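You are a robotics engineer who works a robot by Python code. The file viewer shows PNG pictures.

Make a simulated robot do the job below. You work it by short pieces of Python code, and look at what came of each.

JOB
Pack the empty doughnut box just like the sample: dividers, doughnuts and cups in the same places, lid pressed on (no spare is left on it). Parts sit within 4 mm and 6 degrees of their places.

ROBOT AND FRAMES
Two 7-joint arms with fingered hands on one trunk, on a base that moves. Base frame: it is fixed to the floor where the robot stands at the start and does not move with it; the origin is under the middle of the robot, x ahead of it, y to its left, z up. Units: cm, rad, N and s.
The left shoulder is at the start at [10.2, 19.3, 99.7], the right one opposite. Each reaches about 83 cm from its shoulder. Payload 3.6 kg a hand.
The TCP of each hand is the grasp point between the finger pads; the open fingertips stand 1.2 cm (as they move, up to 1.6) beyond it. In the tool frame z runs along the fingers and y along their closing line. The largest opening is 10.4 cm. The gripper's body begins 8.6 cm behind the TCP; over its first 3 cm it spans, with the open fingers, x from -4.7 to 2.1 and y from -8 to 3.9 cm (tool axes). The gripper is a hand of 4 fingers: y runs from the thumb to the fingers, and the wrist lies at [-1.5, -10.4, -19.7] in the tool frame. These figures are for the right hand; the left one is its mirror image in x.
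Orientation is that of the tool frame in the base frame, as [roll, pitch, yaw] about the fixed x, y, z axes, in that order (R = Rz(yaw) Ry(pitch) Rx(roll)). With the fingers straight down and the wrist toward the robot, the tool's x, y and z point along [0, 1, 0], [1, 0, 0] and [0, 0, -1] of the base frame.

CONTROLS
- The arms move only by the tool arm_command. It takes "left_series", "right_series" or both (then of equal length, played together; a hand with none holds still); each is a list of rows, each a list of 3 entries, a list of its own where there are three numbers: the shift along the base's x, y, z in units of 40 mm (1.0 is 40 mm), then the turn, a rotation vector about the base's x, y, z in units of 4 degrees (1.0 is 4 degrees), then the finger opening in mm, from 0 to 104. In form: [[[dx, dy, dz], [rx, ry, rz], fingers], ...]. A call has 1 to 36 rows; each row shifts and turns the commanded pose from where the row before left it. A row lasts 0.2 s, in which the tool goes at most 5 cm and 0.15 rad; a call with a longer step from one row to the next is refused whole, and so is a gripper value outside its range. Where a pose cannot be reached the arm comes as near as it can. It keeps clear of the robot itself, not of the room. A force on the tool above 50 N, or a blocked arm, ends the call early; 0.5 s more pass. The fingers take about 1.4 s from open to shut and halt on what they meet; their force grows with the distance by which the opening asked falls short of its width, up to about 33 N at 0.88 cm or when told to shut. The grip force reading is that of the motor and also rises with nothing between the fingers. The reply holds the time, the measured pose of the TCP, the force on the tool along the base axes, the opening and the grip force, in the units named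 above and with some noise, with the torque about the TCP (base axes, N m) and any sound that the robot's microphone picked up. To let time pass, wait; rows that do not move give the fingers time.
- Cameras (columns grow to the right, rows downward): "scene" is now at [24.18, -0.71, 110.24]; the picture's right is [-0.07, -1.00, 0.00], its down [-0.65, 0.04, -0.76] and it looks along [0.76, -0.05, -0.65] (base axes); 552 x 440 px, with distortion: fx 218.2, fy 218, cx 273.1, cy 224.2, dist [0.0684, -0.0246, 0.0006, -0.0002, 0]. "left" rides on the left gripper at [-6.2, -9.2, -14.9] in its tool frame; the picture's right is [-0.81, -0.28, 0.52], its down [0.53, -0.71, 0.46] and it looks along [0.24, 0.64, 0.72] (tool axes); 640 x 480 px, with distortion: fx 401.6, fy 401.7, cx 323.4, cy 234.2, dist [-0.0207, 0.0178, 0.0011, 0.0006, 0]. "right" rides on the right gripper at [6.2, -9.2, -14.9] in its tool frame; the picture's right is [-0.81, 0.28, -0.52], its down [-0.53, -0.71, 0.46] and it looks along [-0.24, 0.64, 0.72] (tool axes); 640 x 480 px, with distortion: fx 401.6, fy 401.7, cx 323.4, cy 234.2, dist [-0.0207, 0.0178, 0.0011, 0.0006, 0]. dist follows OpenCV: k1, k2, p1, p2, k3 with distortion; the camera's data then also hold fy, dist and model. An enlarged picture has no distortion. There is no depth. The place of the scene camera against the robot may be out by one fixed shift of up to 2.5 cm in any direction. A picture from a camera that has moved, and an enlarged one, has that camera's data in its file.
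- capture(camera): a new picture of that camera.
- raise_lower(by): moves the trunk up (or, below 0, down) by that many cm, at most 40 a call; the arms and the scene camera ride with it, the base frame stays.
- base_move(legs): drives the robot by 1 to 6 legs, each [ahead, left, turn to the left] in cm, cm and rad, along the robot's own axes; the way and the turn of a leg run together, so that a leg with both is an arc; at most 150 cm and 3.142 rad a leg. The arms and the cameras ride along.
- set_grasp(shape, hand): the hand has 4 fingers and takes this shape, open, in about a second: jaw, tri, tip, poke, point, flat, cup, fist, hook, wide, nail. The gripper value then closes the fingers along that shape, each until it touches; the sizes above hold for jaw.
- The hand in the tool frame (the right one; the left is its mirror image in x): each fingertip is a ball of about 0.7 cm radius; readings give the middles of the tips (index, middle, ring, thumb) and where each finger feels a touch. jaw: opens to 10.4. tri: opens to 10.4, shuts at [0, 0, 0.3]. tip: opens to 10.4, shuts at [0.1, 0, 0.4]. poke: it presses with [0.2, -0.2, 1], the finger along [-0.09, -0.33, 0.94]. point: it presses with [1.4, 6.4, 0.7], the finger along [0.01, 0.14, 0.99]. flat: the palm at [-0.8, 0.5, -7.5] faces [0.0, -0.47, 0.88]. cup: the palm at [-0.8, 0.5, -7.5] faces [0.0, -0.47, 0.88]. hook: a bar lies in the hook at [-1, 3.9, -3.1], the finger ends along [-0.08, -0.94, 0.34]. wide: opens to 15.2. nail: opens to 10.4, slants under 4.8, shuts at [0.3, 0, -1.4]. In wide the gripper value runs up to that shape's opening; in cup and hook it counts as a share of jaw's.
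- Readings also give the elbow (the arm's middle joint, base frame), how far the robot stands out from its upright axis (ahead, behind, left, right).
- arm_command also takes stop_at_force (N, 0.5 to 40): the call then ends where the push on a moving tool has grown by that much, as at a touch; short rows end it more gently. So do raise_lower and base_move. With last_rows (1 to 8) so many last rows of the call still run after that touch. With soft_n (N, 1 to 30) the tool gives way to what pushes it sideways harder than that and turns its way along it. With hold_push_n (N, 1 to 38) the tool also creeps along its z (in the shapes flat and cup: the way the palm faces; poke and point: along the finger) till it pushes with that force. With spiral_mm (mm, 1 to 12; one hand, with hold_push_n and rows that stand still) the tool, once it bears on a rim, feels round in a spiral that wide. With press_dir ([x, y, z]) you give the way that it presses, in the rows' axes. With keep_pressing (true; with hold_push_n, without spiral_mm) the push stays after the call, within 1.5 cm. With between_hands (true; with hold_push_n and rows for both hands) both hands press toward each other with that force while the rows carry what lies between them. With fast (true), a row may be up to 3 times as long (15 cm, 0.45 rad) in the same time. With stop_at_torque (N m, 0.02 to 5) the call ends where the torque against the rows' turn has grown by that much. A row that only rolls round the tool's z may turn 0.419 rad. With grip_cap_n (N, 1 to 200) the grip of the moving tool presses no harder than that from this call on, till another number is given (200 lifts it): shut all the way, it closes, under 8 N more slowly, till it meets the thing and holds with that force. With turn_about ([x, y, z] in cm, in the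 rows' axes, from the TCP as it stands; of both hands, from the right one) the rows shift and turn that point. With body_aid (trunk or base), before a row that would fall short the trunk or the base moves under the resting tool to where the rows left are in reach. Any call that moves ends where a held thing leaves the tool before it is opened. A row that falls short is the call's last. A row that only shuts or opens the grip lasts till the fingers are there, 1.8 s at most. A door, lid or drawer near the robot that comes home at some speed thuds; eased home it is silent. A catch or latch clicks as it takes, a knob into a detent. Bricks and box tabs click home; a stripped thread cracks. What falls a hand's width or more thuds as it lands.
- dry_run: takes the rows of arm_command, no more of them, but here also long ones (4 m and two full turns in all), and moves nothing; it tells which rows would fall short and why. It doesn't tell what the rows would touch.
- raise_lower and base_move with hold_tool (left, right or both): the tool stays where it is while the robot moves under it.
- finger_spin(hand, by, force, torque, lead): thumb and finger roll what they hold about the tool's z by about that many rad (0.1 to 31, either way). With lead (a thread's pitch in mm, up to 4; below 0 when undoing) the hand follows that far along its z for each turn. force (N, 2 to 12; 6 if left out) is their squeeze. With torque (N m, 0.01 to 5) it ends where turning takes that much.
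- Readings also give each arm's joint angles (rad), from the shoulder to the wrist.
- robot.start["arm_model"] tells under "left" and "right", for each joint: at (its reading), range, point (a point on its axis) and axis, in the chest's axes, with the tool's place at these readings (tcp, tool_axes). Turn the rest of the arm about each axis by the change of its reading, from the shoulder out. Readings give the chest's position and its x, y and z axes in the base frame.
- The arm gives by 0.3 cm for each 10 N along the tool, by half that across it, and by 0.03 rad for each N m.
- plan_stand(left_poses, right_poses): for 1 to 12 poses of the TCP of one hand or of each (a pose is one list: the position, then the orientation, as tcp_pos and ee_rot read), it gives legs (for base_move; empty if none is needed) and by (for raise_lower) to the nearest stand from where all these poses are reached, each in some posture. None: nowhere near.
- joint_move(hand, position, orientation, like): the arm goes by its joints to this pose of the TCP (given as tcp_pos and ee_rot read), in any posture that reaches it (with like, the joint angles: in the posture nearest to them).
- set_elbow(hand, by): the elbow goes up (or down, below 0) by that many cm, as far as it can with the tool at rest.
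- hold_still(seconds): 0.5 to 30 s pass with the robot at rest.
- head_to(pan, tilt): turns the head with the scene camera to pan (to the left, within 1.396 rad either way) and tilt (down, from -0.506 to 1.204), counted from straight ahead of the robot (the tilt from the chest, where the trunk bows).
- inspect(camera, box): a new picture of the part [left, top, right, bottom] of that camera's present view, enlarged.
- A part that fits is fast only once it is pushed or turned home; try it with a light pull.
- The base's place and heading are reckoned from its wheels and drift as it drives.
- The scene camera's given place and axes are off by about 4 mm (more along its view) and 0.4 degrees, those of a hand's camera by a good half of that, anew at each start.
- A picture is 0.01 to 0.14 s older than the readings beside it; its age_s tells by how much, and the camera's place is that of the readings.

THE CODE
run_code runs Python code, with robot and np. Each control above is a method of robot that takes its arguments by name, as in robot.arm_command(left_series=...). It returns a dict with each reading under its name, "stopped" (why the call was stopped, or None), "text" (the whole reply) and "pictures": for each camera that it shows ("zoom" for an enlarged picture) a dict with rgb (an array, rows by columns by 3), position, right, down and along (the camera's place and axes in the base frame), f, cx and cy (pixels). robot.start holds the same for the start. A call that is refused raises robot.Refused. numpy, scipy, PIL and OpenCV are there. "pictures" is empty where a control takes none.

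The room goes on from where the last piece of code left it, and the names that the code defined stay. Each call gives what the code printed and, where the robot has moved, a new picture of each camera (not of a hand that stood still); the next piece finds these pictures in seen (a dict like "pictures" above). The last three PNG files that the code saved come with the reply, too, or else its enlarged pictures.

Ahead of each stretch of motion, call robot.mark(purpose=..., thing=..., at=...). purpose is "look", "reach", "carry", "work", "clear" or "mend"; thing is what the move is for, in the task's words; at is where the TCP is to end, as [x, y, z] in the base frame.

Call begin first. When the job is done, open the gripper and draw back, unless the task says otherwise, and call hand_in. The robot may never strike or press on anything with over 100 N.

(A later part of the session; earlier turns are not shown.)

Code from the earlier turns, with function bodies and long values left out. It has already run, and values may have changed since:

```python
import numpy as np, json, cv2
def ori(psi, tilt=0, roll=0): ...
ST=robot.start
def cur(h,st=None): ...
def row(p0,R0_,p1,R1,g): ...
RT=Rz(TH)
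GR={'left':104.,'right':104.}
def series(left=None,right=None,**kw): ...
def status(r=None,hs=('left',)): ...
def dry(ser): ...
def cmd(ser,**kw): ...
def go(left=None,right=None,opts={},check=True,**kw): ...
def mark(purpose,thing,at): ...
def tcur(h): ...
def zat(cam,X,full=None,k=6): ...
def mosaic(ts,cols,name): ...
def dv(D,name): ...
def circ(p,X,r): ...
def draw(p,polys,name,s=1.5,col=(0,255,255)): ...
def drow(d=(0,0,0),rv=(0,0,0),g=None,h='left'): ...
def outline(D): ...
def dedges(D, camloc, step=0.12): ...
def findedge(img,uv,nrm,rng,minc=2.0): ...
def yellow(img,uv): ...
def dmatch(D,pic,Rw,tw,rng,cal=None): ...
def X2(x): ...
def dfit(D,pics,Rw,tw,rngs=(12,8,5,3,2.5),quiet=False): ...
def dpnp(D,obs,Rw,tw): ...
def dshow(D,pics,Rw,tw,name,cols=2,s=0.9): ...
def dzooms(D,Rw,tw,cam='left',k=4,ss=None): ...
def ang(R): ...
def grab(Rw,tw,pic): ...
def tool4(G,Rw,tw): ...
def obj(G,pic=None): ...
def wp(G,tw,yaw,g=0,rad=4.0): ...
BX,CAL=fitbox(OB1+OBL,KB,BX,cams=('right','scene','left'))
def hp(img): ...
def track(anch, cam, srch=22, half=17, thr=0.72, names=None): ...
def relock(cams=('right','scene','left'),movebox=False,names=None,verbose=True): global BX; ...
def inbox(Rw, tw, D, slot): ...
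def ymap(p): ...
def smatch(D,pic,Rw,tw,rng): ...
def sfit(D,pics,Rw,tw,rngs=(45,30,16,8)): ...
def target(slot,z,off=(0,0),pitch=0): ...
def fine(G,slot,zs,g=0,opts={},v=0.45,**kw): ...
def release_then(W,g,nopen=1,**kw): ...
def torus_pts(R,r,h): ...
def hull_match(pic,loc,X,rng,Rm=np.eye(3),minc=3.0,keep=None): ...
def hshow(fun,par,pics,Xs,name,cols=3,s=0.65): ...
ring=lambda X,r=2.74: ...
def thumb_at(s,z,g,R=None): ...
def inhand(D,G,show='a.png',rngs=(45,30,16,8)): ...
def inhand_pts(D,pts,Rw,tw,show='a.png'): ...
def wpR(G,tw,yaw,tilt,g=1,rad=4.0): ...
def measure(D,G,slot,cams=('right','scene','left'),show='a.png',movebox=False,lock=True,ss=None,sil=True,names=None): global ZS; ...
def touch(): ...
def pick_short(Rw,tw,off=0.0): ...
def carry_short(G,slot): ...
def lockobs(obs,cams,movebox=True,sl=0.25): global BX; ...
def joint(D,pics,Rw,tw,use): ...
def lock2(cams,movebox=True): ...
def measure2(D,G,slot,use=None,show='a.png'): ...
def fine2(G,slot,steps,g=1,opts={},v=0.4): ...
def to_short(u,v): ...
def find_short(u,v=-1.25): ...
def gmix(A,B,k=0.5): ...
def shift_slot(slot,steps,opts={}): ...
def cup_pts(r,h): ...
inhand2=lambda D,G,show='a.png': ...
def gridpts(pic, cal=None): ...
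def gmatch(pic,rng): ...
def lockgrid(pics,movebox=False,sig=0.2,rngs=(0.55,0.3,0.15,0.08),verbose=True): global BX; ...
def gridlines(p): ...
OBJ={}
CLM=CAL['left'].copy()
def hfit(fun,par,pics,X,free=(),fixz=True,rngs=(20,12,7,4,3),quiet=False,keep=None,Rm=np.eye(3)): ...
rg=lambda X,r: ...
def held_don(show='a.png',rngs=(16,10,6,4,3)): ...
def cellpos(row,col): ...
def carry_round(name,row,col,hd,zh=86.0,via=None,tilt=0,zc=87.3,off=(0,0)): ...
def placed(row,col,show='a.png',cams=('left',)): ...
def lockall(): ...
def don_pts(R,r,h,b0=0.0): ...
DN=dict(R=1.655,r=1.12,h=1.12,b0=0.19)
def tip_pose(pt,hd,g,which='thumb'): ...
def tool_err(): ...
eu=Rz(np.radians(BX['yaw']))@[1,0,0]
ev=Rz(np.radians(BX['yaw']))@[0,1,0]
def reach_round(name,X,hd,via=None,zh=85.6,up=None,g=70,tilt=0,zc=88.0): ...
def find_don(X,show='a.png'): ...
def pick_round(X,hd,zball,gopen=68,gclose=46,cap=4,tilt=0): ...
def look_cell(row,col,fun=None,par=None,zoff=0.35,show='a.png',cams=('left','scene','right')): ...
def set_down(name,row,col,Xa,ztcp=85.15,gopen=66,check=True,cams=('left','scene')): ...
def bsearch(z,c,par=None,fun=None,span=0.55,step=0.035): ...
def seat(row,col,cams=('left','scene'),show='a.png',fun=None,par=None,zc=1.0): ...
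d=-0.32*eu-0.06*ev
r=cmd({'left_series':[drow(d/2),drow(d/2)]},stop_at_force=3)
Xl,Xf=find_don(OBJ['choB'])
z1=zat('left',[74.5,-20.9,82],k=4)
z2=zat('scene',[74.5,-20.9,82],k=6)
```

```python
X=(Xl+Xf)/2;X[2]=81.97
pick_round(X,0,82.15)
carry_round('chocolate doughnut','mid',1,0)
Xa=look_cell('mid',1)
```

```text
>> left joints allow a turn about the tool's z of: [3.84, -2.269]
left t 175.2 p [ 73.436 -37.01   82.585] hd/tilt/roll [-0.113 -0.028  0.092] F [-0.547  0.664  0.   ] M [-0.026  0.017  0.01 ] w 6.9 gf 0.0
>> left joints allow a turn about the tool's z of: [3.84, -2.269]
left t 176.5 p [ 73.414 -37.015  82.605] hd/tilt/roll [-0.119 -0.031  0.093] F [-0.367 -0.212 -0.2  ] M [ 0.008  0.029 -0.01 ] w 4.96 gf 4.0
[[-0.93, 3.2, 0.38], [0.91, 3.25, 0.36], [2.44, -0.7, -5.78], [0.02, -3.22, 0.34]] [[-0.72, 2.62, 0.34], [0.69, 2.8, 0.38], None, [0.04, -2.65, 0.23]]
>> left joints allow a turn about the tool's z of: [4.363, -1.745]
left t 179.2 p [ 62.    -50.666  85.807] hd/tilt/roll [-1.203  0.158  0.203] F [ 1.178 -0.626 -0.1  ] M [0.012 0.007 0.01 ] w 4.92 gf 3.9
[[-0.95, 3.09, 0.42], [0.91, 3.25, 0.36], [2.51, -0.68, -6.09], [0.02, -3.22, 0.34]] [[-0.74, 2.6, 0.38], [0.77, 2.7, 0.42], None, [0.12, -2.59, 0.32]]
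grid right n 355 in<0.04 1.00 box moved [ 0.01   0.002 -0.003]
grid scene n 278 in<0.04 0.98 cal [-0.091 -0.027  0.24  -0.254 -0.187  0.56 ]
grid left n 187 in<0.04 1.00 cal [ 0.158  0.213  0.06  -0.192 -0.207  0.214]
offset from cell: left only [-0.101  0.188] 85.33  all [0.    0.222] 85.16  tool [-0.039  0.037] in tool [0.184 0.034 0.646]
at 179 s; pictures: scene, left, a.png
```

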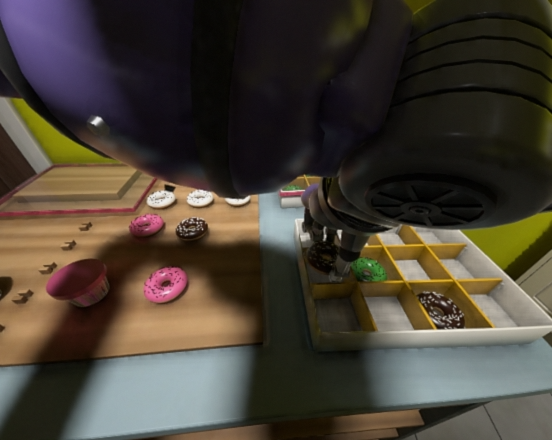

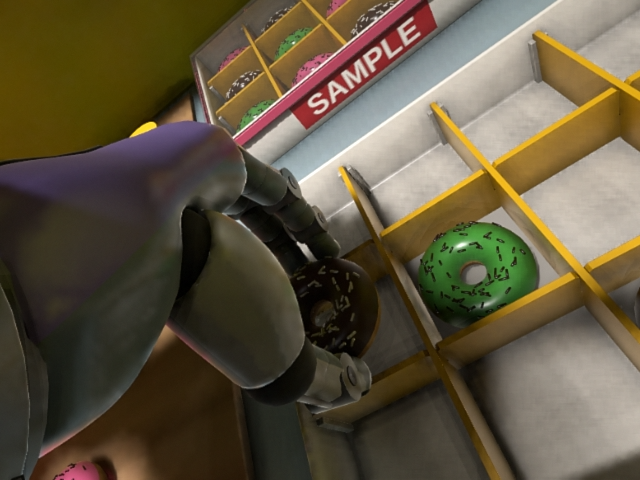

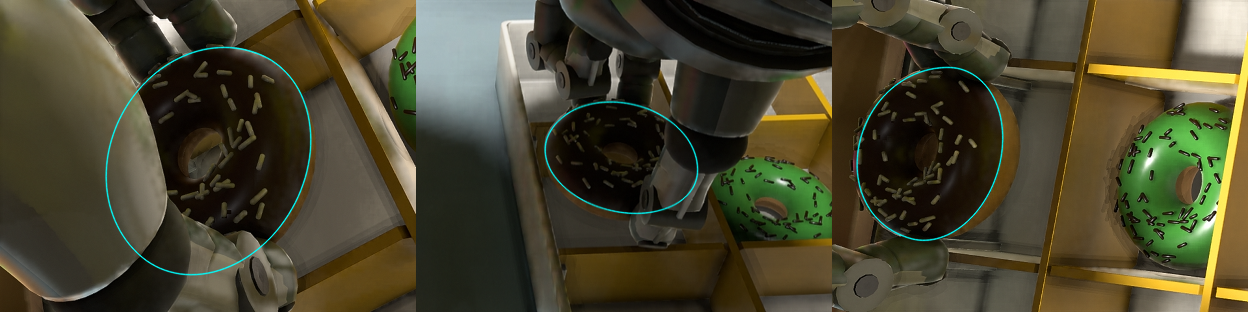

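```python
def set_down2(name,row,col,Xa,ztcp=85.15,gopen=64,offx=-0.1,cap=1.2,cams=('left','scene'),fun=None,par=None,zc=1.0):
    p,R=tcur('left');d=-(Xa-cellpos(row,col)-offx*R[:,0])[:2];dz=ztcp-p[2];n=max(3,int(np.ceil(abs(dz)/0.35)))
    rows=[drow((d[0]*(0.6,0.4)[i] if i<2 else 0,d[1]*(0.6,0.4)[i] if i<2 else 0,dz/n)) for i in range(n)]
    r=cmd({'left_series':rows},stop_at_force=2);status(r)
    mark('clear',name,p+[0,0,dz])
    r=cmd({'left_series':[drow()]},grip_cap_n=cap);status(r);print(ST['left_fingertips'],touch())
    z=zat('left',Xa,k=3)
    r=cmd({'left_series':[drow(g=gopen)]});status(r)
    lockall();return seat(row,col,cams,fun=fun,par=par,zc=zc)
out=set_down2('chocolate doughnut','mid',1,Xa)
```

```text
>> left joints allow a turn about the tool's z of: [4.363, -1.745]
left t 180.2 p [ 62.002 -50.99   85.163] hd/tilt/roll [-1.224  0.116  0.135] F [ 0.309 -0.393 -0.4  ] M [-0.005 -0.019  0.   ] w 4.88 gf 4.2
>> left joints allow a turn about the tool's z of: [4.363, -1.745]
left t 180.9 p [ 61.992 -50.999  85.174] hd/tilt/roll [-1.239  0.115  0.14 ] F [-0.445 -0.502  0.5  ] M [-0.008 -0.029  0.02 ] w 4.93 gf 1.2
[[-0.95, 3.09, 0.42], [0.91, 3.25, 0.36], [2.56, -0.59, -6.06], [-0.11, -3.35, 0.25]] [[-0.73, 2.57, 0.39], [0.72, 2.7, 0.4], None, [0.16, -2.68, 0.31]]
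>> left joints allow a turn about the tool's z of: [4.363, -1.745]
left t 182.1 p [ 61.993 -50.999  85.185] hd/tilt/roll [-1.238  0.121  0.139] F [-0.045  0.219  0.   ] M [ 0.026 -0.017 -0.01 ] w 6.52 gf 0.0
grid right n 429 in<0.04 0.96 box moved [ 0.002 -0.001 -0.001]
grid scene n 254 in<0.04 1.00 cal [-0.102 -0.029  0.239 -0.259 -0.182  0.56 ]
grid left n 205 in<0.04 1.00 cal [ 0.134  0.194  0.047 -0.167 -0.238  0.232]
mid 1 left offset [-0.054 -0.027]
mid 1 scene offset [-0.147 -0.057]
at 182 s; pictures: scene, left, a.png
```

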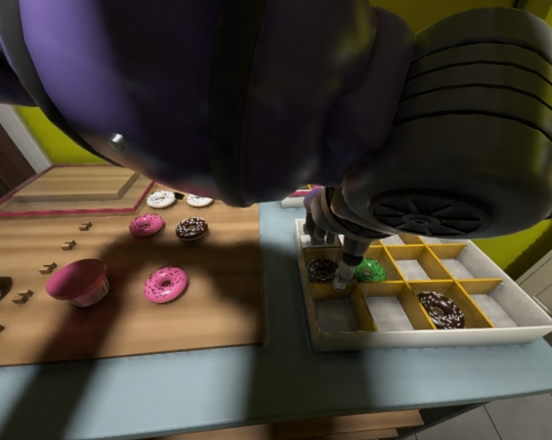

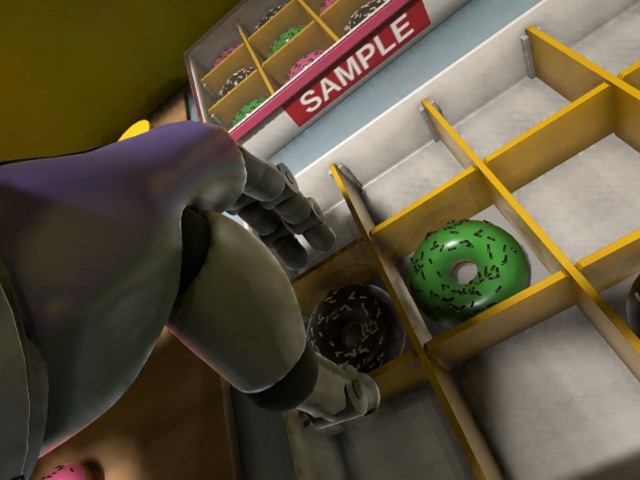

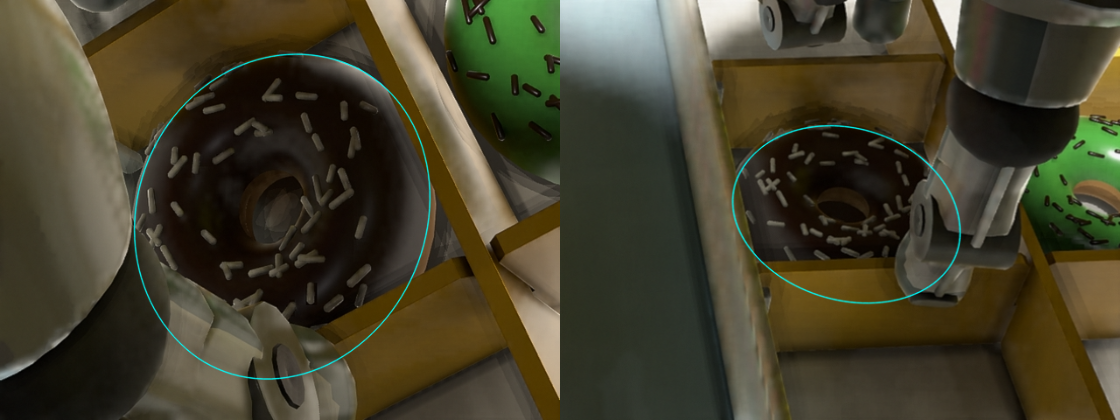

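```python
reach_round('pink doughnut',[74.5,-20.9],0,up='chocolate doughnut',zc=87.6)
Xl,Xf=find_don([74.5,-20.9])
```

```text
>> left joints allow a turn about the tool's z of: [3.491, -2.443]
left t 185.1 p [ 74.467 -20.951  85.588] hd/tilt/roll [ 0.069 -0.062 -0.117] F [-0.431  0.323 -0.5  ] M [-0.024 -0.014  0.01 ] w 7.11 gf 0.0
[ 74.741 -20.716  81.97 ] {'R': 1.655, 'r': 1.12, 'h': 1.12, 'b0': 0.19} n 73 in<1.5 0.88
[ 74.677 -20.738  82.094] {'R': 1.655, 'r': 1.12, 'h': 1.12, 'b0': 0.19} n 86 in<1.5 0.94
at 185 s; pictures: scene, left, a.png
```

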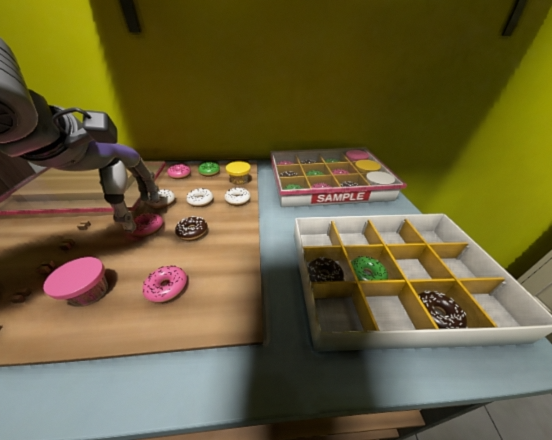

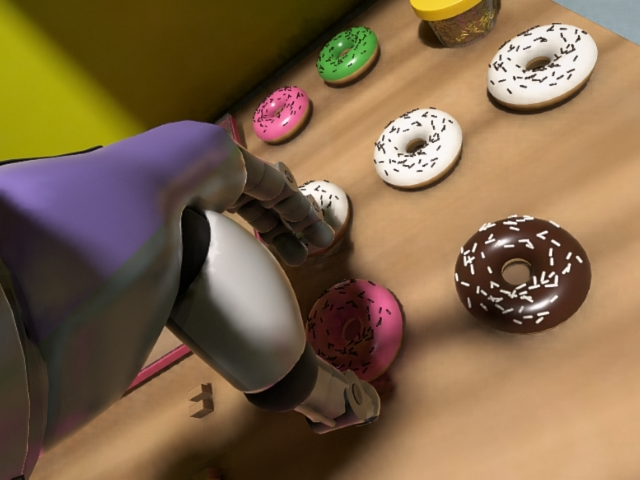

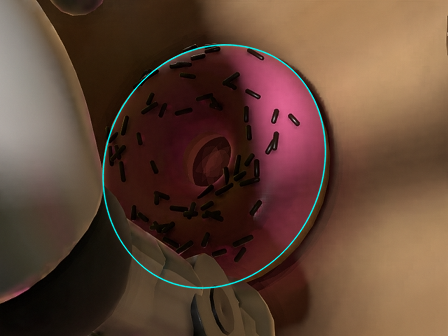

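```python
XB=(Xl+Xf)/2;XB[2]=81.97
for nm,X0 in (('choA',[73,-29.2]),('pinkC',[95.6,-21.3]),('grnB',[96.7,-28.7])):
    X0=np.array([*X0,81.97]);zl=zat('left',X0,k=3.3 if nm=='choA' else 5);zs=zat('scene',X0,k=6)
    Xq=bsearch(zl,X0,span=1.2,step=0.06);Xq,_=hfit(don_pts,DN,[zl],Xq,rngs=(8,5,3));Xs=bsearch(zs,X0,span=1.2,step=0.06);Xs,_=hfit(don_pts,DN,[zs],Xs,rngs=(8,5,3));OBJ[nm]=Xq
pick_round(XB,0,82.15)
carry_round('pink doughnut','far',1,0,zh=86.4,zc=87.4)
Xa=look_cell('far',1)
```

```text
[ 73.149 -28.989  81.97 ] {'R': 1.655, 'r': 1.12, 'h': 1.12, 'b0': 0.19} n 102 in<1.5 0.94
[ 73.033 -29.146  81.97 ] {'R': 1.655, 'r': 1.12, 'h': 1.12, 'b0': 0.19} n 111 in<1.5 0.96
[ 95.49 -21.4   81.97] {'R': 1.655, 'r': 1.12, 'h': 1.12, 'b0': 0.19} n 114 in<1.5 0.9
[ 95.222 -21.662  81.97 ] {'R': 1.655, 'r': 1.12, 'h': 1.12, 'b0': 0.19} n 109 in<1.5 0.97
[ 96.598 -28.616  81.97 ] {'R': 1.655, 'r': 1.12, 'h': 1.12, 'b0': 0.19} n 100 in<1.5 0.73
[ 96.363 -28.836  81.97 ] {'R': 1.655, 'r': 1.12, 'h': 1.12, 'b0': 0.19} n 132 in<1.5 0.98
>> left joints allow a turn about the tool's z of: [3.491, -2.269]
left t 187.1 p [ 74.797 -20.821  82.482] hd/tilt/roll [ 0.191  0.03  -0.117] F [-0.264  0.174 -0.8  ] M [-0.01   0.003 -0.01 ] w 7.06 gf 1.3
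>> left joints allow a turn about the tool's z of: [3.491, -2.269]
left t 188.4 p [ 74.796 -20.821  82.481] hd/tilt/roll [ 0.199  0.028 -0.122] F [ 0.064 -0.535  0.5  ] M [-0.024 -0.014  0.   ] w 4.88 gf 3.8
[[-0.9, 3.06, 0.38], [0.8, 3.05, 0.4], [2.48, -0.65, -6.04], [0.05, -3.42, 0.26]] [[-0.76, 2.45, 0.47], [0.71, 2.59, 0.37], None, [0.16, -2.75, 0.34]]
>> left joints allow a turn about the tool's z of: [3.142, -1.745]
left t 191.8 p [ 68.445 -50.802  86.355] hd/tilt/roll [-1.209 -0.04   0.2  ] F [-0.869  0.233  0.9  ] M [-0.007  0.012  0.03 ] w 4.9 gf 4.0
[[-0.9, 3.06, 0.38], [0.8, 3.05, 0.4], [2.59, -0.49, -6.2], [0.08, -3.35, 0.33]] [[-0.86, 2.52, 0.42], [0.77, 2.52, 0.38], None, [0.24, -2.8, 0.27]]
grid right n 453 in<0.04 1.00 box moved [ 0.002  0.01  -0.005]
grid scene n 344 in<0.04 1.00 cal [-0.108 -0.031  0.237 -0.26  -0.177  0.557]
grid left n 115 in<0.04 1.00 cal [ 0.006  0.225  0.093 -0.219 -0.139  0.183]
offset from cell: left only [-0.192  0.147] 85.85  all [-0.185  0.15 ] 85.85  tool [-0.097  0.036] in tool [ 0.11  -0.09   0.511]
at 192 s; pictures: scene, left, a.png
```

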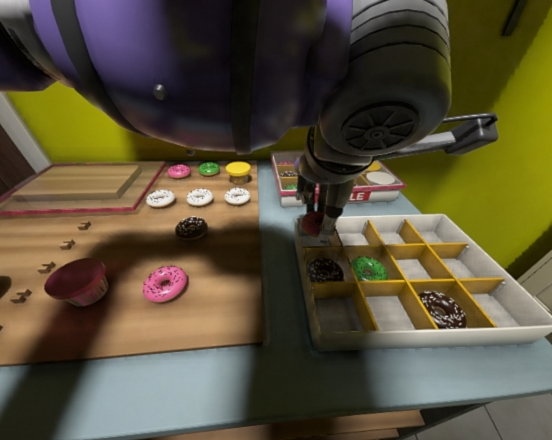

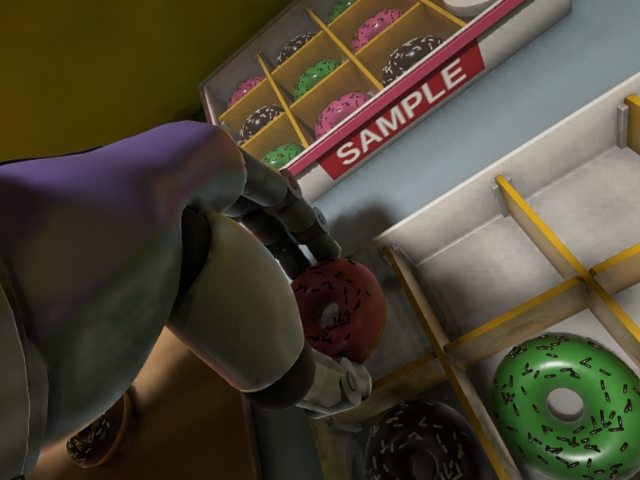

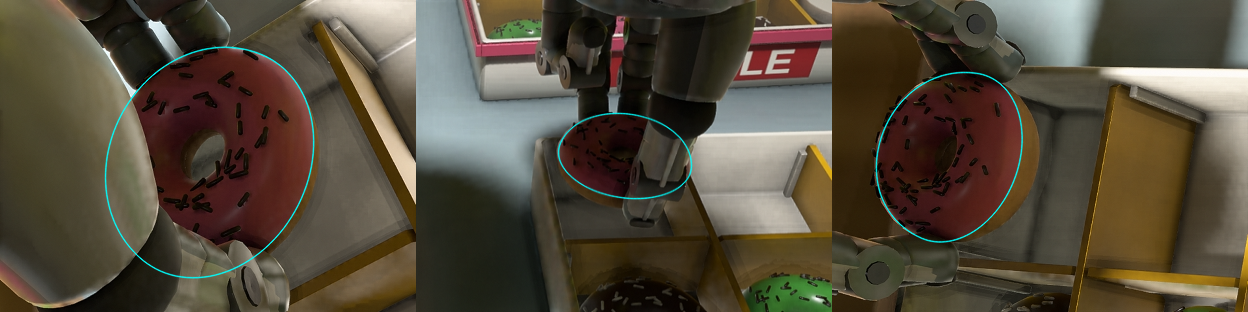

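```python
out=set_down2('pink doughnut','far',1,Xa,ztcp=85.68,offx=-0.05)
```

```text
>> left joints allow a turn about the tool's z of: [3.142, -1.745]
left t 192.8 p [ 68.784 -51.015  85.883] hd/tilt/roll [-1.196  0.117  0.127] F [-0.174 -0.264  0.   ] M [-0.046  0.023  0.01 ] w 4.9 gf 4.7
>> left joints allow a turn about the tool's z of: [3.142, -1.745]
left t 193.5 p [ 68.778 -50.989  85.893] hd/tilt/roll [-1.183  0.116  0.133] F [ 0.122  0.071 -0.6  ] M [-0.003 -0.01   0.   ] w 4.94 gf 1.6
[[-0.9, 3.06, 0.38], [0.94, 3.13, 0.45], [2.49, -0.57, -6.09], [-0.2, -3.54, 0.16]] [[-0.74, 2.45, 0.38], [0.83, 2.45, 0.41], None, [0.12, -2.83, 0.29]]
>> left joints allow a turn about the tool's z of: [3.142, -1.745]
left t 194.9 p [ 68.779 -50.989  85.894] hd/tilt/roll [-1.181  0.122  0.132] F [ 0.   0.  -0.9] M [ 0.029 -0.008 -0.01 ] w 6.47 gf 0.0
grid right n 433 in<0.04 1.00 box moved [-0.004 -0.01  -0.   ]
grid scene n 343 in<0.04 1.00 cal [-0.098 -0.027  0.233 -0.249 -0.169  0.569]
grid left n 105 in<0.04 1.00 cal [ 0.152  0.299  0.087 -0.198 -0.178  0.177]
far 1 left offset [ 0.139 -0.299]
far 1 scene offset [ 0.128 -0.317]
at 195 s; pictures: scene, left, a.png
```

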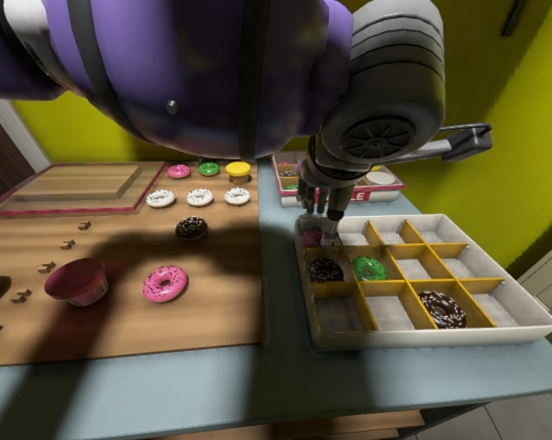

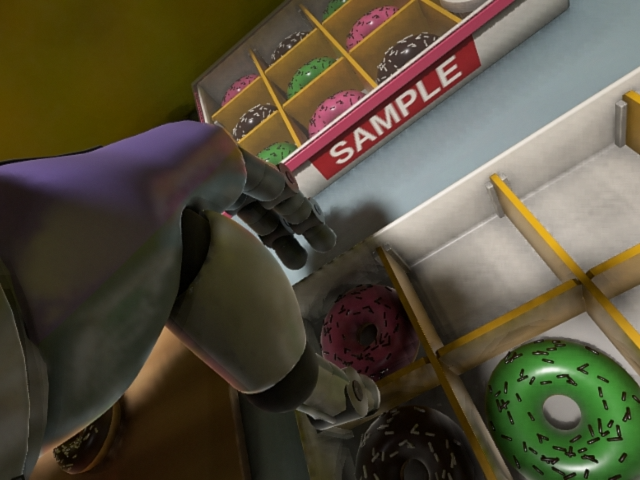

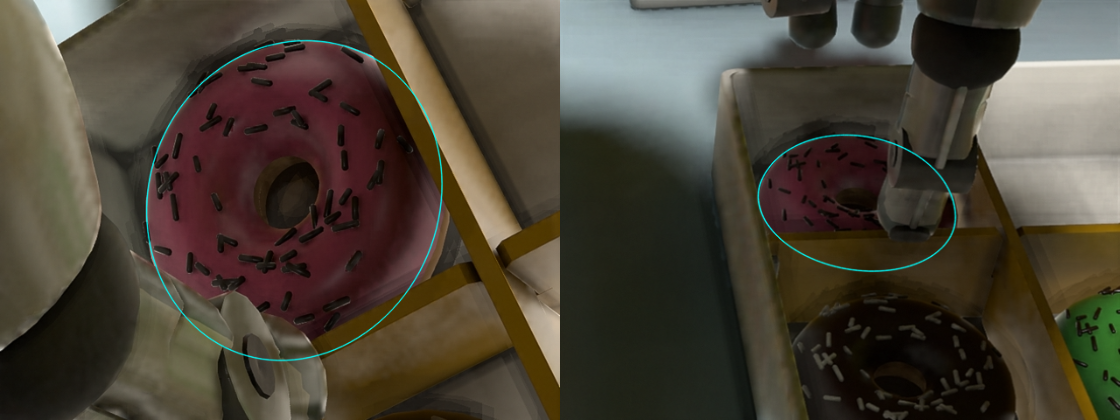

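```python
def nudge(name,row,col,off,hd,tilt=0,over=0.2):
    c=cellpos(row,col)*[1,1,0];o=off[0]*eu+off[1]*ev;un=-o/np.linalg.norm(o)
    R=ori(hd+BX['yaw'],tilt);tp=lambda q:np.array(q)-R@np.array([-0.02,-3.42,0.37])
    p0,R0_=tcur('left');pa=tp(c+o+[0,0,max(85.25,p0[2]-0.3)]);pb=tp(c+o+[0,0,82.7]);pc=tp(c+un*over+[0,0,82.45])
    mark('mend',name,pc)
    W=[(pa,R,52,0.5),(tp(c+o+[0,0,83.6]),R,52)]
    if p0[2]<85.5: W=[(p0+[0,0,0.45],R0_,GR['left'],0.3)]+W
    go(W,v=1.2,w=0.05,ease=1)
    go([(pb,R,52,0.1),(pc,R,52)],opts=dict(stop_at_force=3),v=0.3,w=0.05,ease=1,check=False)
    print(ST['left_fingertips'],touch());lockall();return seat(row,col)
out=nudge('pink doughnut','far',1,(0.135,-0.31),0)
```

```text
>> left joints allow a turn about the tool's z of: [2.793, -1.396]
left t 196.6 p [ 71.976 -51.079  83.949] hd/tilt/roll [-1.204 -0.012  0.1  ] F [ 0.136  0.895 -0.2  ] M [ 0.012  0.007 -0.02 ] w 5.34 gf 0.0
>> left joints allow a turn about the tool's z of: [2.793, -1.396]
left t 198.3 p [ 71.874 -50.764  82.752] hd/tilt/roll [-1.236  0.009  0.102] F [-0.155 -0.58   1.4  ] M [-0.024  0.027  0.   ] w 5.25 gf 0.2
[[-0.76, 3.29, 0.5], [0.89, 3.38, 0.33], [2.53, -0.69, -5.44], [0.01, -3.43, 0.32]] [None, None, None, [-0.05, -3.57, 0.84]]
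grid right n 406 in<0.04 1.00 box moved [-0.004 -0.002 -0.001]
grid scene n 303 in<0.04 1.00 cal [-0.093 -0.027  0.23  -0.244 -0.163  0.574]
grid left n 53 in<0.04 1.00 cal [ 0.106  0.197  0.075 -0.224 -0.167  0.188]
far 1 left offset [-0.136  0.038]
far 1 scene offset [-0.061 -0.043]
at 198 s; pictures: scene, left, a.png
```

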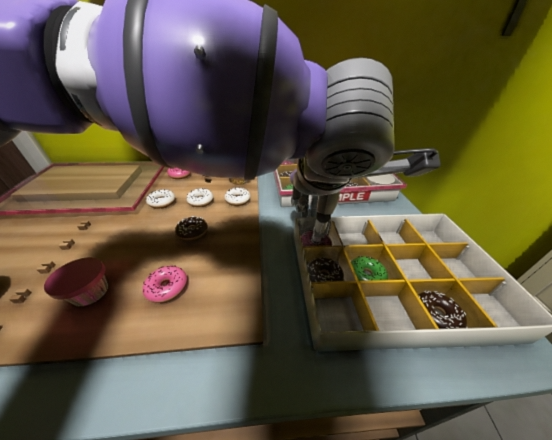

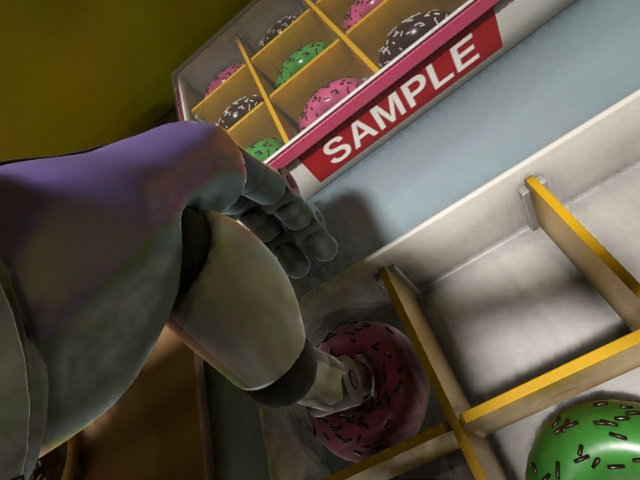

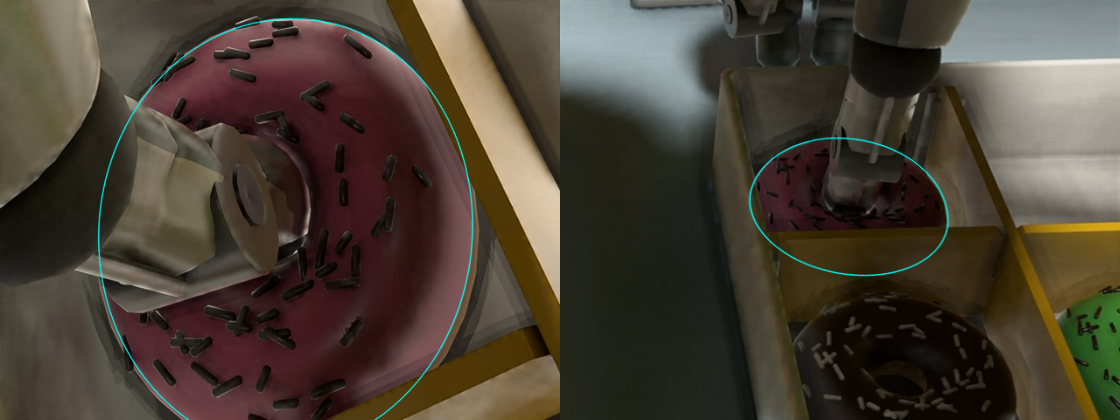

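```python
reach_round('chocolate doughnut',OBJ['choA'],-90,up='pink doughnut',zc=87.8)
Xl,Xf=find_don(OBJ['choA'])
```

```text
>> left joints allow a turn about the tool's z of: [2.094, -3.84]
left t 202.1 p [ 73.137 -29.029  85.7  ] hd/tilt/roll [-90.123  -0.072  -0.168] F [ 0.405 -0.419  0.   ] M [ 0.017 -0.015  0.01 ] w 7.01 gf 0.1
[ 73.125 -28.904  81.97 ] {'R': 1.655, 'r': 1.12, 'h': 1.12, 'b0': 0.19} n 84 in<1.5 0.92
[ 73.112 -28.861  82.059] {'R': 1.655, 'r': 1.12, 'h': 1.12, 'b0': 0.19} n 93 in<1.5 0.96
at 202 s; pictures: scene, left, a.png
```

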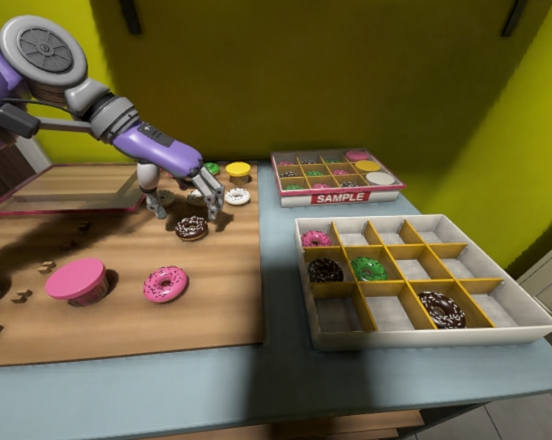

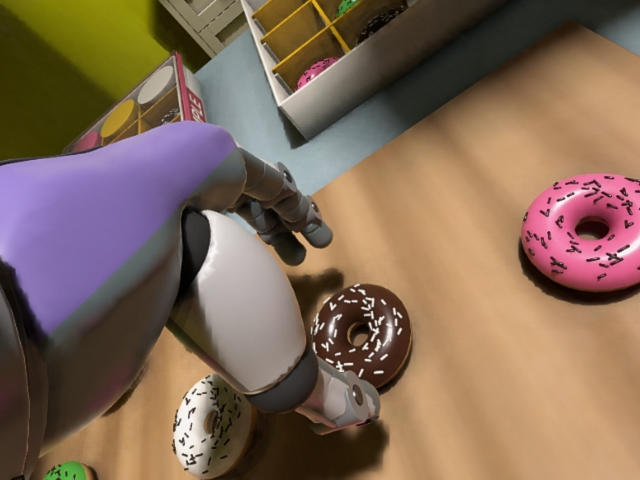

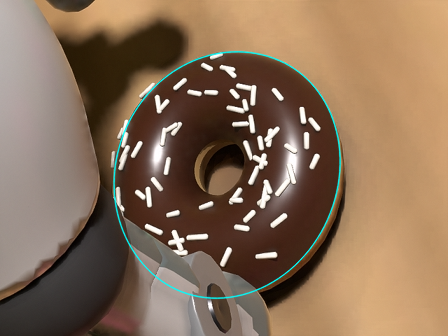

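```python
X=(Xl+Xf)/2;X[2]=81.97
pick_round(X,-90,82.15)
carry_round('chocolate doughnut','far',2,-90,zh=86.1)
Xa=look_cell('far',2)
```

```text
>> left joints allow a turn about the tool's z of: [2.269, -3.84]
left t 204.1 p [ 73.141 -28.956  82.448] hd/tilt/roll [-89.892  -0.041  -0.234] F [-0.721  0.4   -0.1  ] M [-0.039 -0.031 -0.03 ] w 7.02 gf 0.0
>> left joints allow a turn about the tool's z of: [2.269, -3.84]
left t 205.6 p [ 73.136 -28.957  82.447] hd/tilt/roll [-89.911  -0.046  -0.242] F [-0.219 -0.045 -0.5  ] M [0.027 0.024 0.02 ] w 5.0 gf 4.3
[[-0.89, 3.02, 0.43], [0.84, 3.2, 0.26], [2.5, -0.73, -6.02], [0.02, -3.31, 0.3]] [[-0.71, 2.61, 0.4], [0.68, 2.59, 0.33], None, [0.02, -2.61, 0.28]]
>> left joints allow a turn about the tool's z of: [1.047, -2.443]
left t 209.0 p [ 68.588 -57.387  86.178] hd/tilt/roll [-91.477   0.114   0.186] F [ 0.219  0.045 -0.8  ] M [-0.029  0.008 -0.01 ] w 4.93 gf 4.0
[[-0.82, 3.18, 0.4], [0.98, 3.22, 0.31], [2.54, -0.67, -6.24], [-0.11, -3.3, 0.33]] [[-0.58, 2.68, 0.41], [0.73, 2.54, 0.38], None, [-0.12, -2.73, 0.37]]
grid right n 375 in<0.04 1.00 box moved [ 0.014  0.013 -0.005]
grid scene n 323 in<0.04 0.99 cal [-0.094 -0.037  0.228 -0.246 -0.158  0.576]
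grid left n 124 in<0.04 1.00 cal [ 0.115  0.187  0.1   -0.24  -0.147  0.22 ]
offset from cell: left only [ 0.103 -0.053] 85.81  all [ 0.116 -0.136] 85.7  tool [ 0.185 -0.05 ] in tool [-0.068  0.086  0.474]
at 209 s; pictures: scene, left, a.png
```

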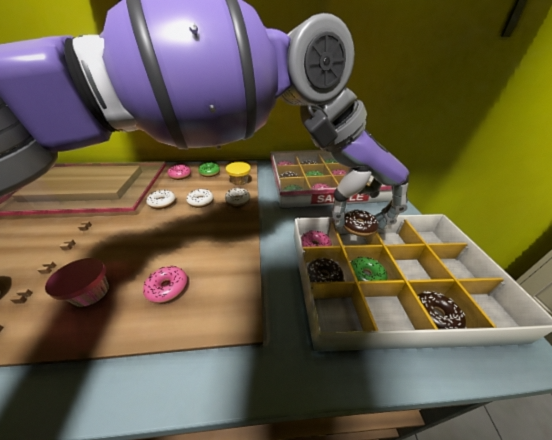

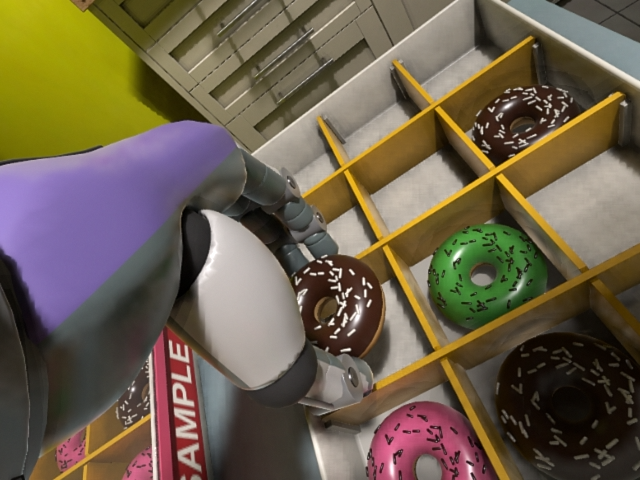

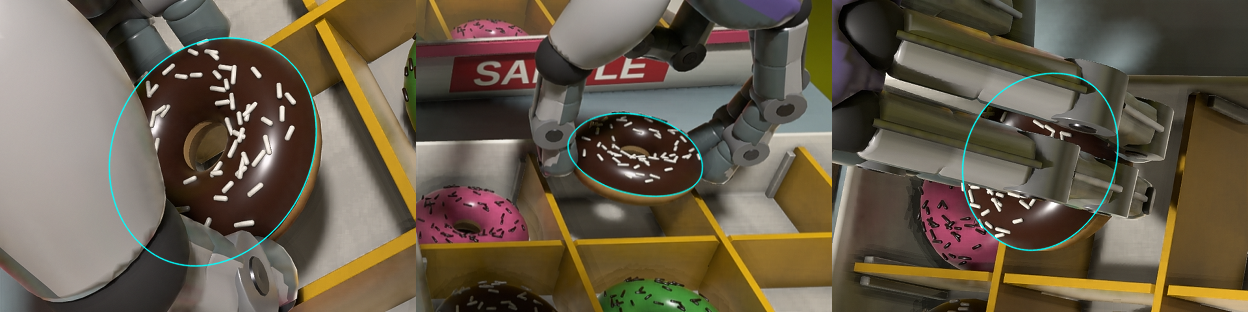

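```python
def set_down3(name,row,col,Xa,ztcp=85.15,gopen=64,offx=0.0,cap=1.2,cams=('left','scene'),fun=None,par=None,zc=1.0,release=True):
    p,R=tcur('left');tg=np.r_[(p-(Xa-cellpos(row,col)-offx*R[:,0]))[:2],ztcp];d=tg-p
    d1=np.r_[d[:2]*0.8,d[2]+0.3];n=max(2,int(np.ceil(abs(d1[2])/0.35)))
    r=cmd({'left_series':[drow(d1/n)]*n},stop_at_force=2);status(r)
    p2,_=tcur('left');d2=tg-p2;d2[:2]*=0.8
    r=cmd({'left_series':[drow(d2/2)]*2},stop_at_force=2,grip_cap_n=cap);status(r);print('resid',tcur('left')[0]-tg,touch())
    if not release: return
    mark('clear',name,tg)
    r=cmd({'left_series':[drow(g=gopen)]});status(r)
    lockall();return seat(row,col,cams,fun=fun,par=par,zc=zc)
out=set_down3('chocolate doughnut','far',2,Xa+[0,0.03,0])
```

```text
>> left joints allow a turn about the tool's z of: [1.047, -2.443]
left t 210.0 p [ 68.408 -57.403  85.255] hd/tilt/roll [-91.472   0.105   0.263] F [-0.174 -0.264 -0.3  ] M [-0.003 -0.01   0.01 ] w 4.95 gf 3.5
>> left joints allow a turn about the tool's z of: [1.047, -2.443]
left t 210.9 p [ 68.338 -57.347  85.221] hd/tilt/roll [-91.551   0.196   0.274] F [ 0.773 -0.207  0.   ] M [-0.01   0.003 -0.01 ] w 5.0 gf 1.4
resid [-0.134 -0.065  0.071] [[-0.59, 2.53, 0.41], [0.69, 2.58, 0.37], None, [-0.01, -2.73, 0.31]]
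>> left joints allow a turn about the tool's z of: [1.047, -2.443]
left t 212.3 p [ 68.352 -57.338  85.231] hd/tilt/roll [-91.538   0.194   0.272] F [0.311 1.159 0.3  ] M [-0.021  0.037  0.03 ] w 6.54 gf 0.0
grid right n 392 in<0.04 0.99 box moved [-0.005 -0.007  0.007]
grid scene n 311 in<0.04 1.00 cal [-0.096 -0.033  0.228 -0.24  -0.149  0.576]
grid left n 143 in<0.04 1.00 cal [ 0.047  0.274  0.034 -0.228 -0.116  0.225]
far 2 left offset [0.001 0.037]
far 2 scene offset [-0.027 -0.012]
at 212 s; pictures: scene, left, a.png
```

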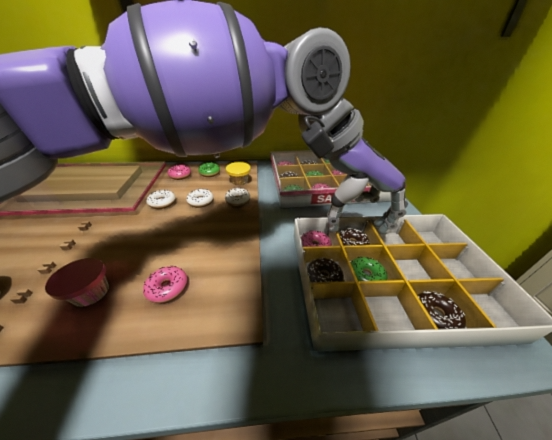

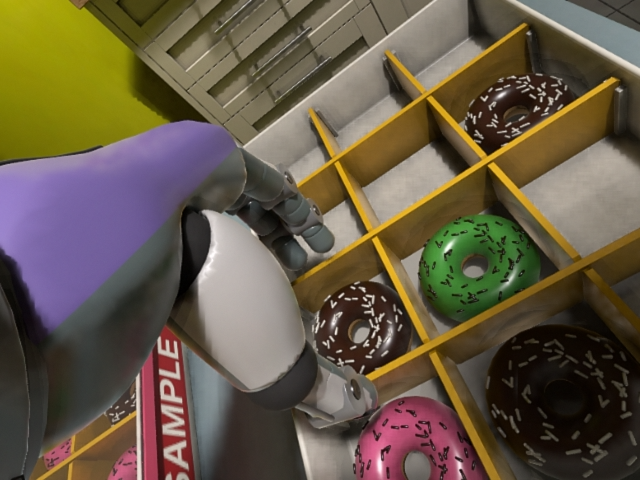

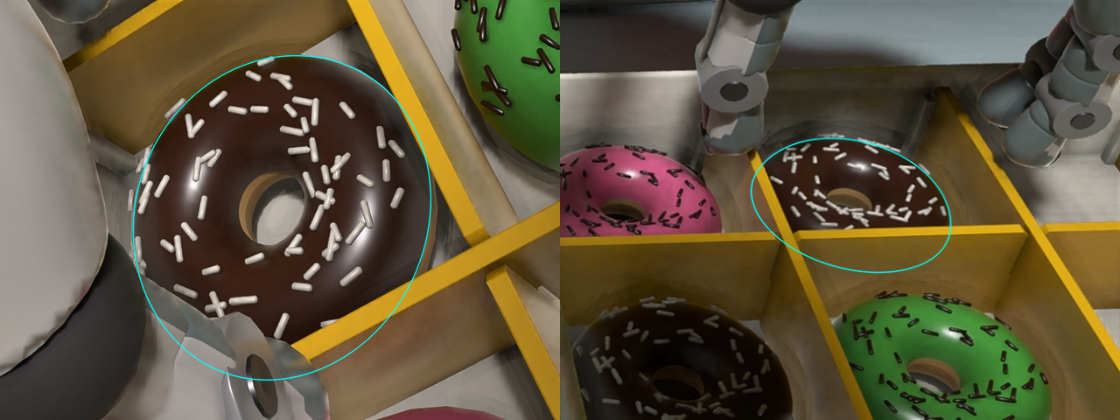

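```python
OBJ['pinkC']=np.array([95.4,-21.5,81.97]);OBJ['grnB']=np.array([96.5,-28.7,81.97])
def reach_round(name,X,hd,via=None,zh=85.6,up=None,g=70,tilt=0,zc=88.0,only_dry=False):
    p0,R0_=tcur('left');R=ori(hd,tilt);e=np.array([X[0],X[1],zh]);d=((np.array(via[-1][0],float) if via else p0)-e)*[1,1,0];d/=np.linalg.norm(d)
    W=[(p0*[1,1,0]+[0,0,zc-0.6],R0_,GR['left'],1.5)]
    if via: W+=[(np.array(v[0],float),v[1],g,12) for v in via]
    W+=[(e*[1,1,0]+d*1.5+[0,0,zc],R,g,2.0),(e,R,g)]
    if only_dry: return dry(series(W,v=3.3,w=0.12,ease=2))
    mark('reach',name,[X[0],X[1],82.4]);go(W,v=3.3,w=0.12,ease=2);CAL['left']=CLM.copy()
via=[([78,-36,87.8],ori(-25))]
print(reach_round('pink doughnut',OBJ['pinkC'],0,via=via,zc=87.6,only_dry=True))
print(robot.dry_run(left_series=[row(*cur('left'),RT@np.array([95.4,-21.5,82.5]),RT@ori(0),60)])['text'])
```

```text
every row is in reach
every row is in reach
left fingertips at the last pose, as now bent (base frame): [[101.6, 4.2, 82.1], [101.2, 5.9, 82.1], [96.4, 6.2, 88.1], [93.9, 3.0, 82.2]]
at 212 s; pictures: scene
```

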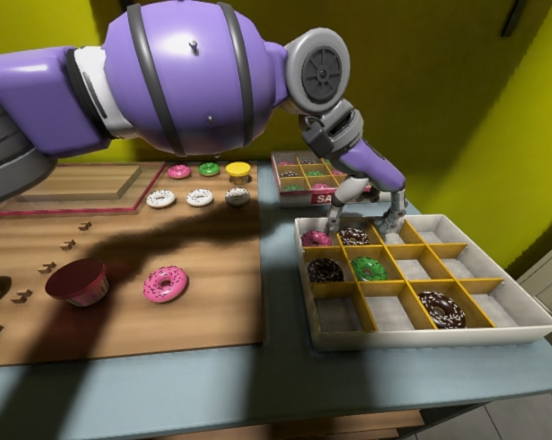

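```python
reach_round('pink doughnut',OBJ['pinkC'],0,via=via,zc=87.6)
print(RT.T@np.array(ST['left_elbow']))
Xl,Xf=find_don(OBJ['pinkC'])
```

```text
>> left joints allow a turn about the tool's z of: [0.524, -0.873]
left t 216.8 p [ 95.391 -21.365  85.749] hd/tilt/roll [ 0.295 -0.335  0.027] F [ 0.245  0.141 -0.1  ] M [ 0.    0.   -0.02] w 7.02 gf 0.1
[ 57.802 -10.695 105.03 ]
[ 95.713 -21.486  81.97 ] {'R': 1.655, 'r': 1.12, 'h': 1.12, 'b0': 0.19} n 83 in<1.5 0.83
[ 95.623 -21.517  82.161] {'R': 1.655, 'r': 1.12, 'h': 1.12, 'b0': 0.19} n 93 in<1.5 0.96
at 217 s; pictures: scene, left, a.png
```

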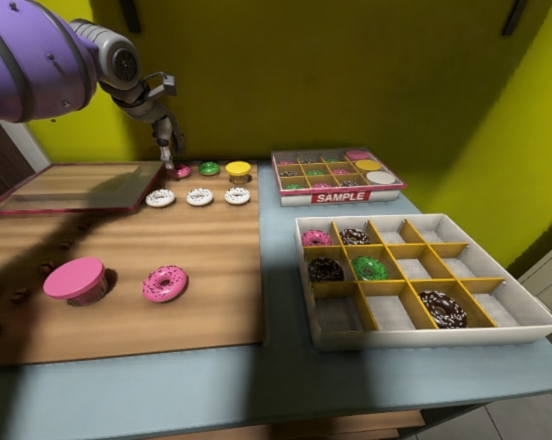

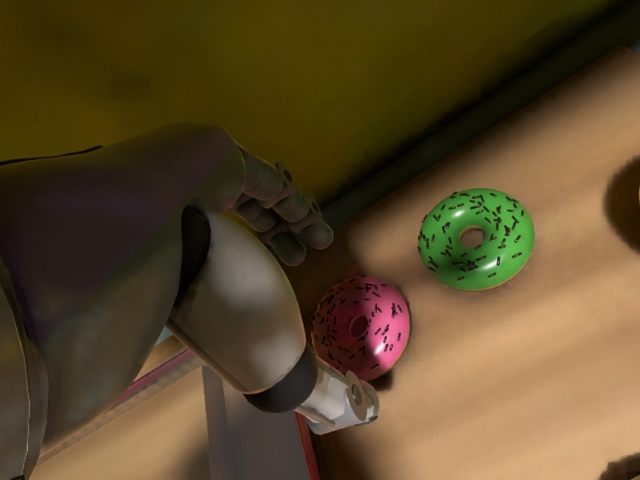

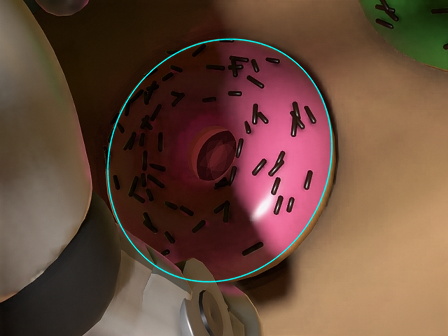

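```python
X=(Xl+2*Xf)/3;X[2]=81.97
X0=OBJ['grnB'];zl=zat('left',X0,k=3.3);Xq=bsearch(zl,X0,span=0.8,step=0.05);OBJ['grnB'],_=hfit(don_pts,DN,[zl],Xq,rngs=(8,5,3))
print(dry({'left_series':[row(*cur('left'),RT@np.r_[cellpos('mid',3)[:2],85.2],RT@ori(-1.2),60)]}))
pick_round(X,0,82.15)
carry_round('pink doughnut','mid',3,0,zh=86.1,zc=87.5)
Xa=look_cell('mid',3)
```

```text
[ 96.838 -28.702  81.97 ] {'R': 1.655, 'r': 1.12, 'h': 1.12, 'b0': 0.19} n 85 in<1.5 0.73
every row is in reach
>> left joints allow a turn about the tool's z of: [0.524, -0.873]
left t 218.9 p [ 95.672 -21.457  82.449] hd/tilt/roll [-0.319  0.254  0.074] F [-0.104 -0.386 -0.4  ] M [ 0.005  0.019 -0.02 ] w 7.02 gf 0.0
>> left joints allow a turn about the tool's z of: [0.524, -0.873]
left t 220.2 p [ 95.667 -21.455  82.442] hd/tilt/roll [-0.326  0.271  0.078] F [0.367 0.212 0.8  ] M [ 0.026 -0.017  0.01 ] w 4.95 gf 3.8
[[-0.95, 2.98, 0.29], [0.88, 3.12, 0.47], [2.47, -0.72, -6.14], [-0.05, -3.4, 0.2]] [[-0.69, 2.46, 0.36], [0.82, 2.59, 0.37], None, [-0.01, -2.83, 0.33]]
>> left joints allow a turn about the tool's z of: [2.618, -0.175]
left t 225.5 p [ 61.712 -63.777  85.898] hd/tilt/roll [-1.072 -0.043 -0.521] F [ 0.097 -0.026  0.1  ] M [ 0.01  -0.003 -0.02 ] w 4.95 gf 4.5
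[[-0.95, 2.98, 0.29], [0.88, 3.12, 0.47], [2.51, -0.56, -6.27], [-0.05, -3.4, 0.2]] [[-0.65, 2.55, 0.34], [0.79, 2.6, 0.46], None, [0.1, -2.81, 0.33]]
grid right n 282 in<0.04 0.98 box moved [-0.001  0.013  0.014]
grid scene n 340 in<0.04 0.99 cal [-0.095 -0.034  0.227 -0.233 -0.141  0.58 ]
grid left n 159 in<0.04 0.99 cal [ 0.034  0.122  0.026 -0.243 -0.123  0.173]
offset from cell: left only [-0.522 -0.212] 86.22  all [-0.506 -0.202] 86.2  tool [-0.043 -0.093] in tool [-0.121 -0.461 -0.298]
at 225 s; pictures: scene, left, a.png
```

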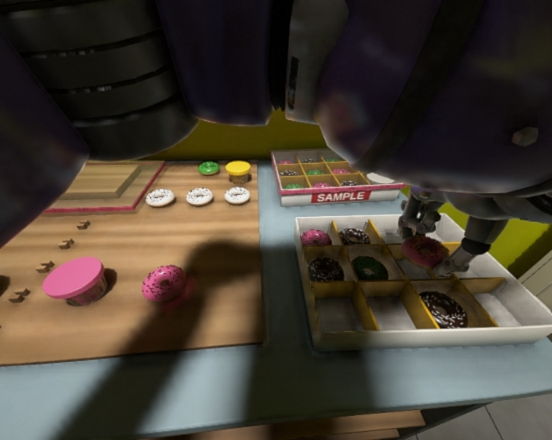

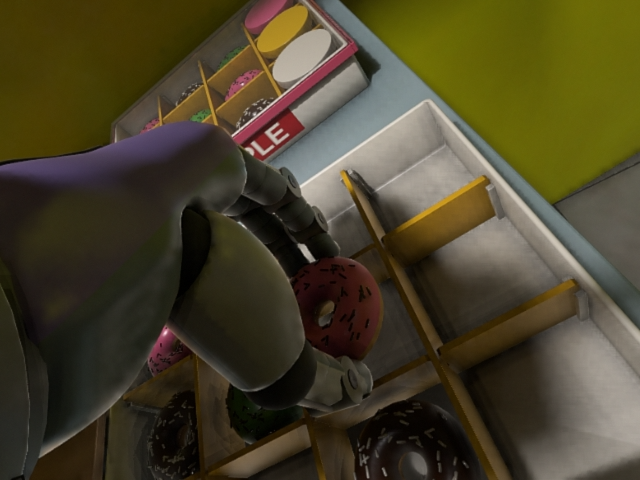

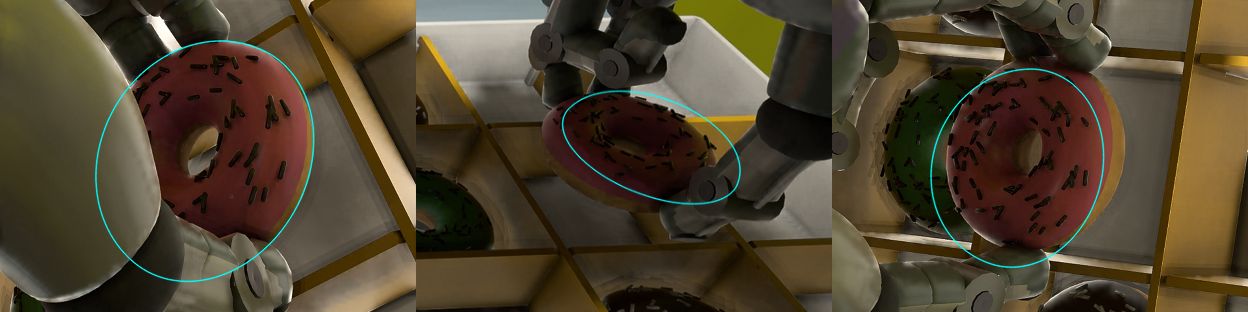

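```python
def look_cell(row,col,fun=None,par=None,zoff=0.48,show='a.png',cams=('left','scene','right'),lock=True):
    fun=fun or don_pts;par=par or DN
    if lock: lockall()
    c=cellpos(row,col);p,R=tcur('left');X=p+R@np.array([0.03,-0.05,zoff]);zs=[zat(cm,X,k=3 if cm=='left' else 5) for cm in cams];Xs=[]
    for z in zs:
        Y=bsearch(z,X,par,fun,span=0.35);Y,_=hfit(fun,par,[z],Y,rngs=(4,3),quiet=True);Xs.append(Y);print(z['cam'],(Y-c)[:2],'in tool',R.T@(Y-p))
    Xa,_=hfit(fun,par,zs,Xs[0],fixz=False,rngs=(5,4,3),quiet=True)
    hshow(fun,par,zs,Xa,show)
    print('all',(Xa-c)[:2],Xa[2].round(2),' tool',(p-c)[:2],'in tool',R.T@(Xa-p));return Xa
Xa=look_cell('mid',3,lock=False)
```

```text
left [-0.157  0.01 ] in tool [ 0.105 -0.115  0.479]
scene [ 0.076 -0.02 ] in tool [0.079 0.118 0.479]
right [-0.048  0.183] in tool [ 0.28  -0.01   0.478]
all [-0.177  0.   ] 85.47  tool [-0.043 -0.093] in tool [ 0.095 -0.135  0.429]
at 225 s; pictures: a.png
```

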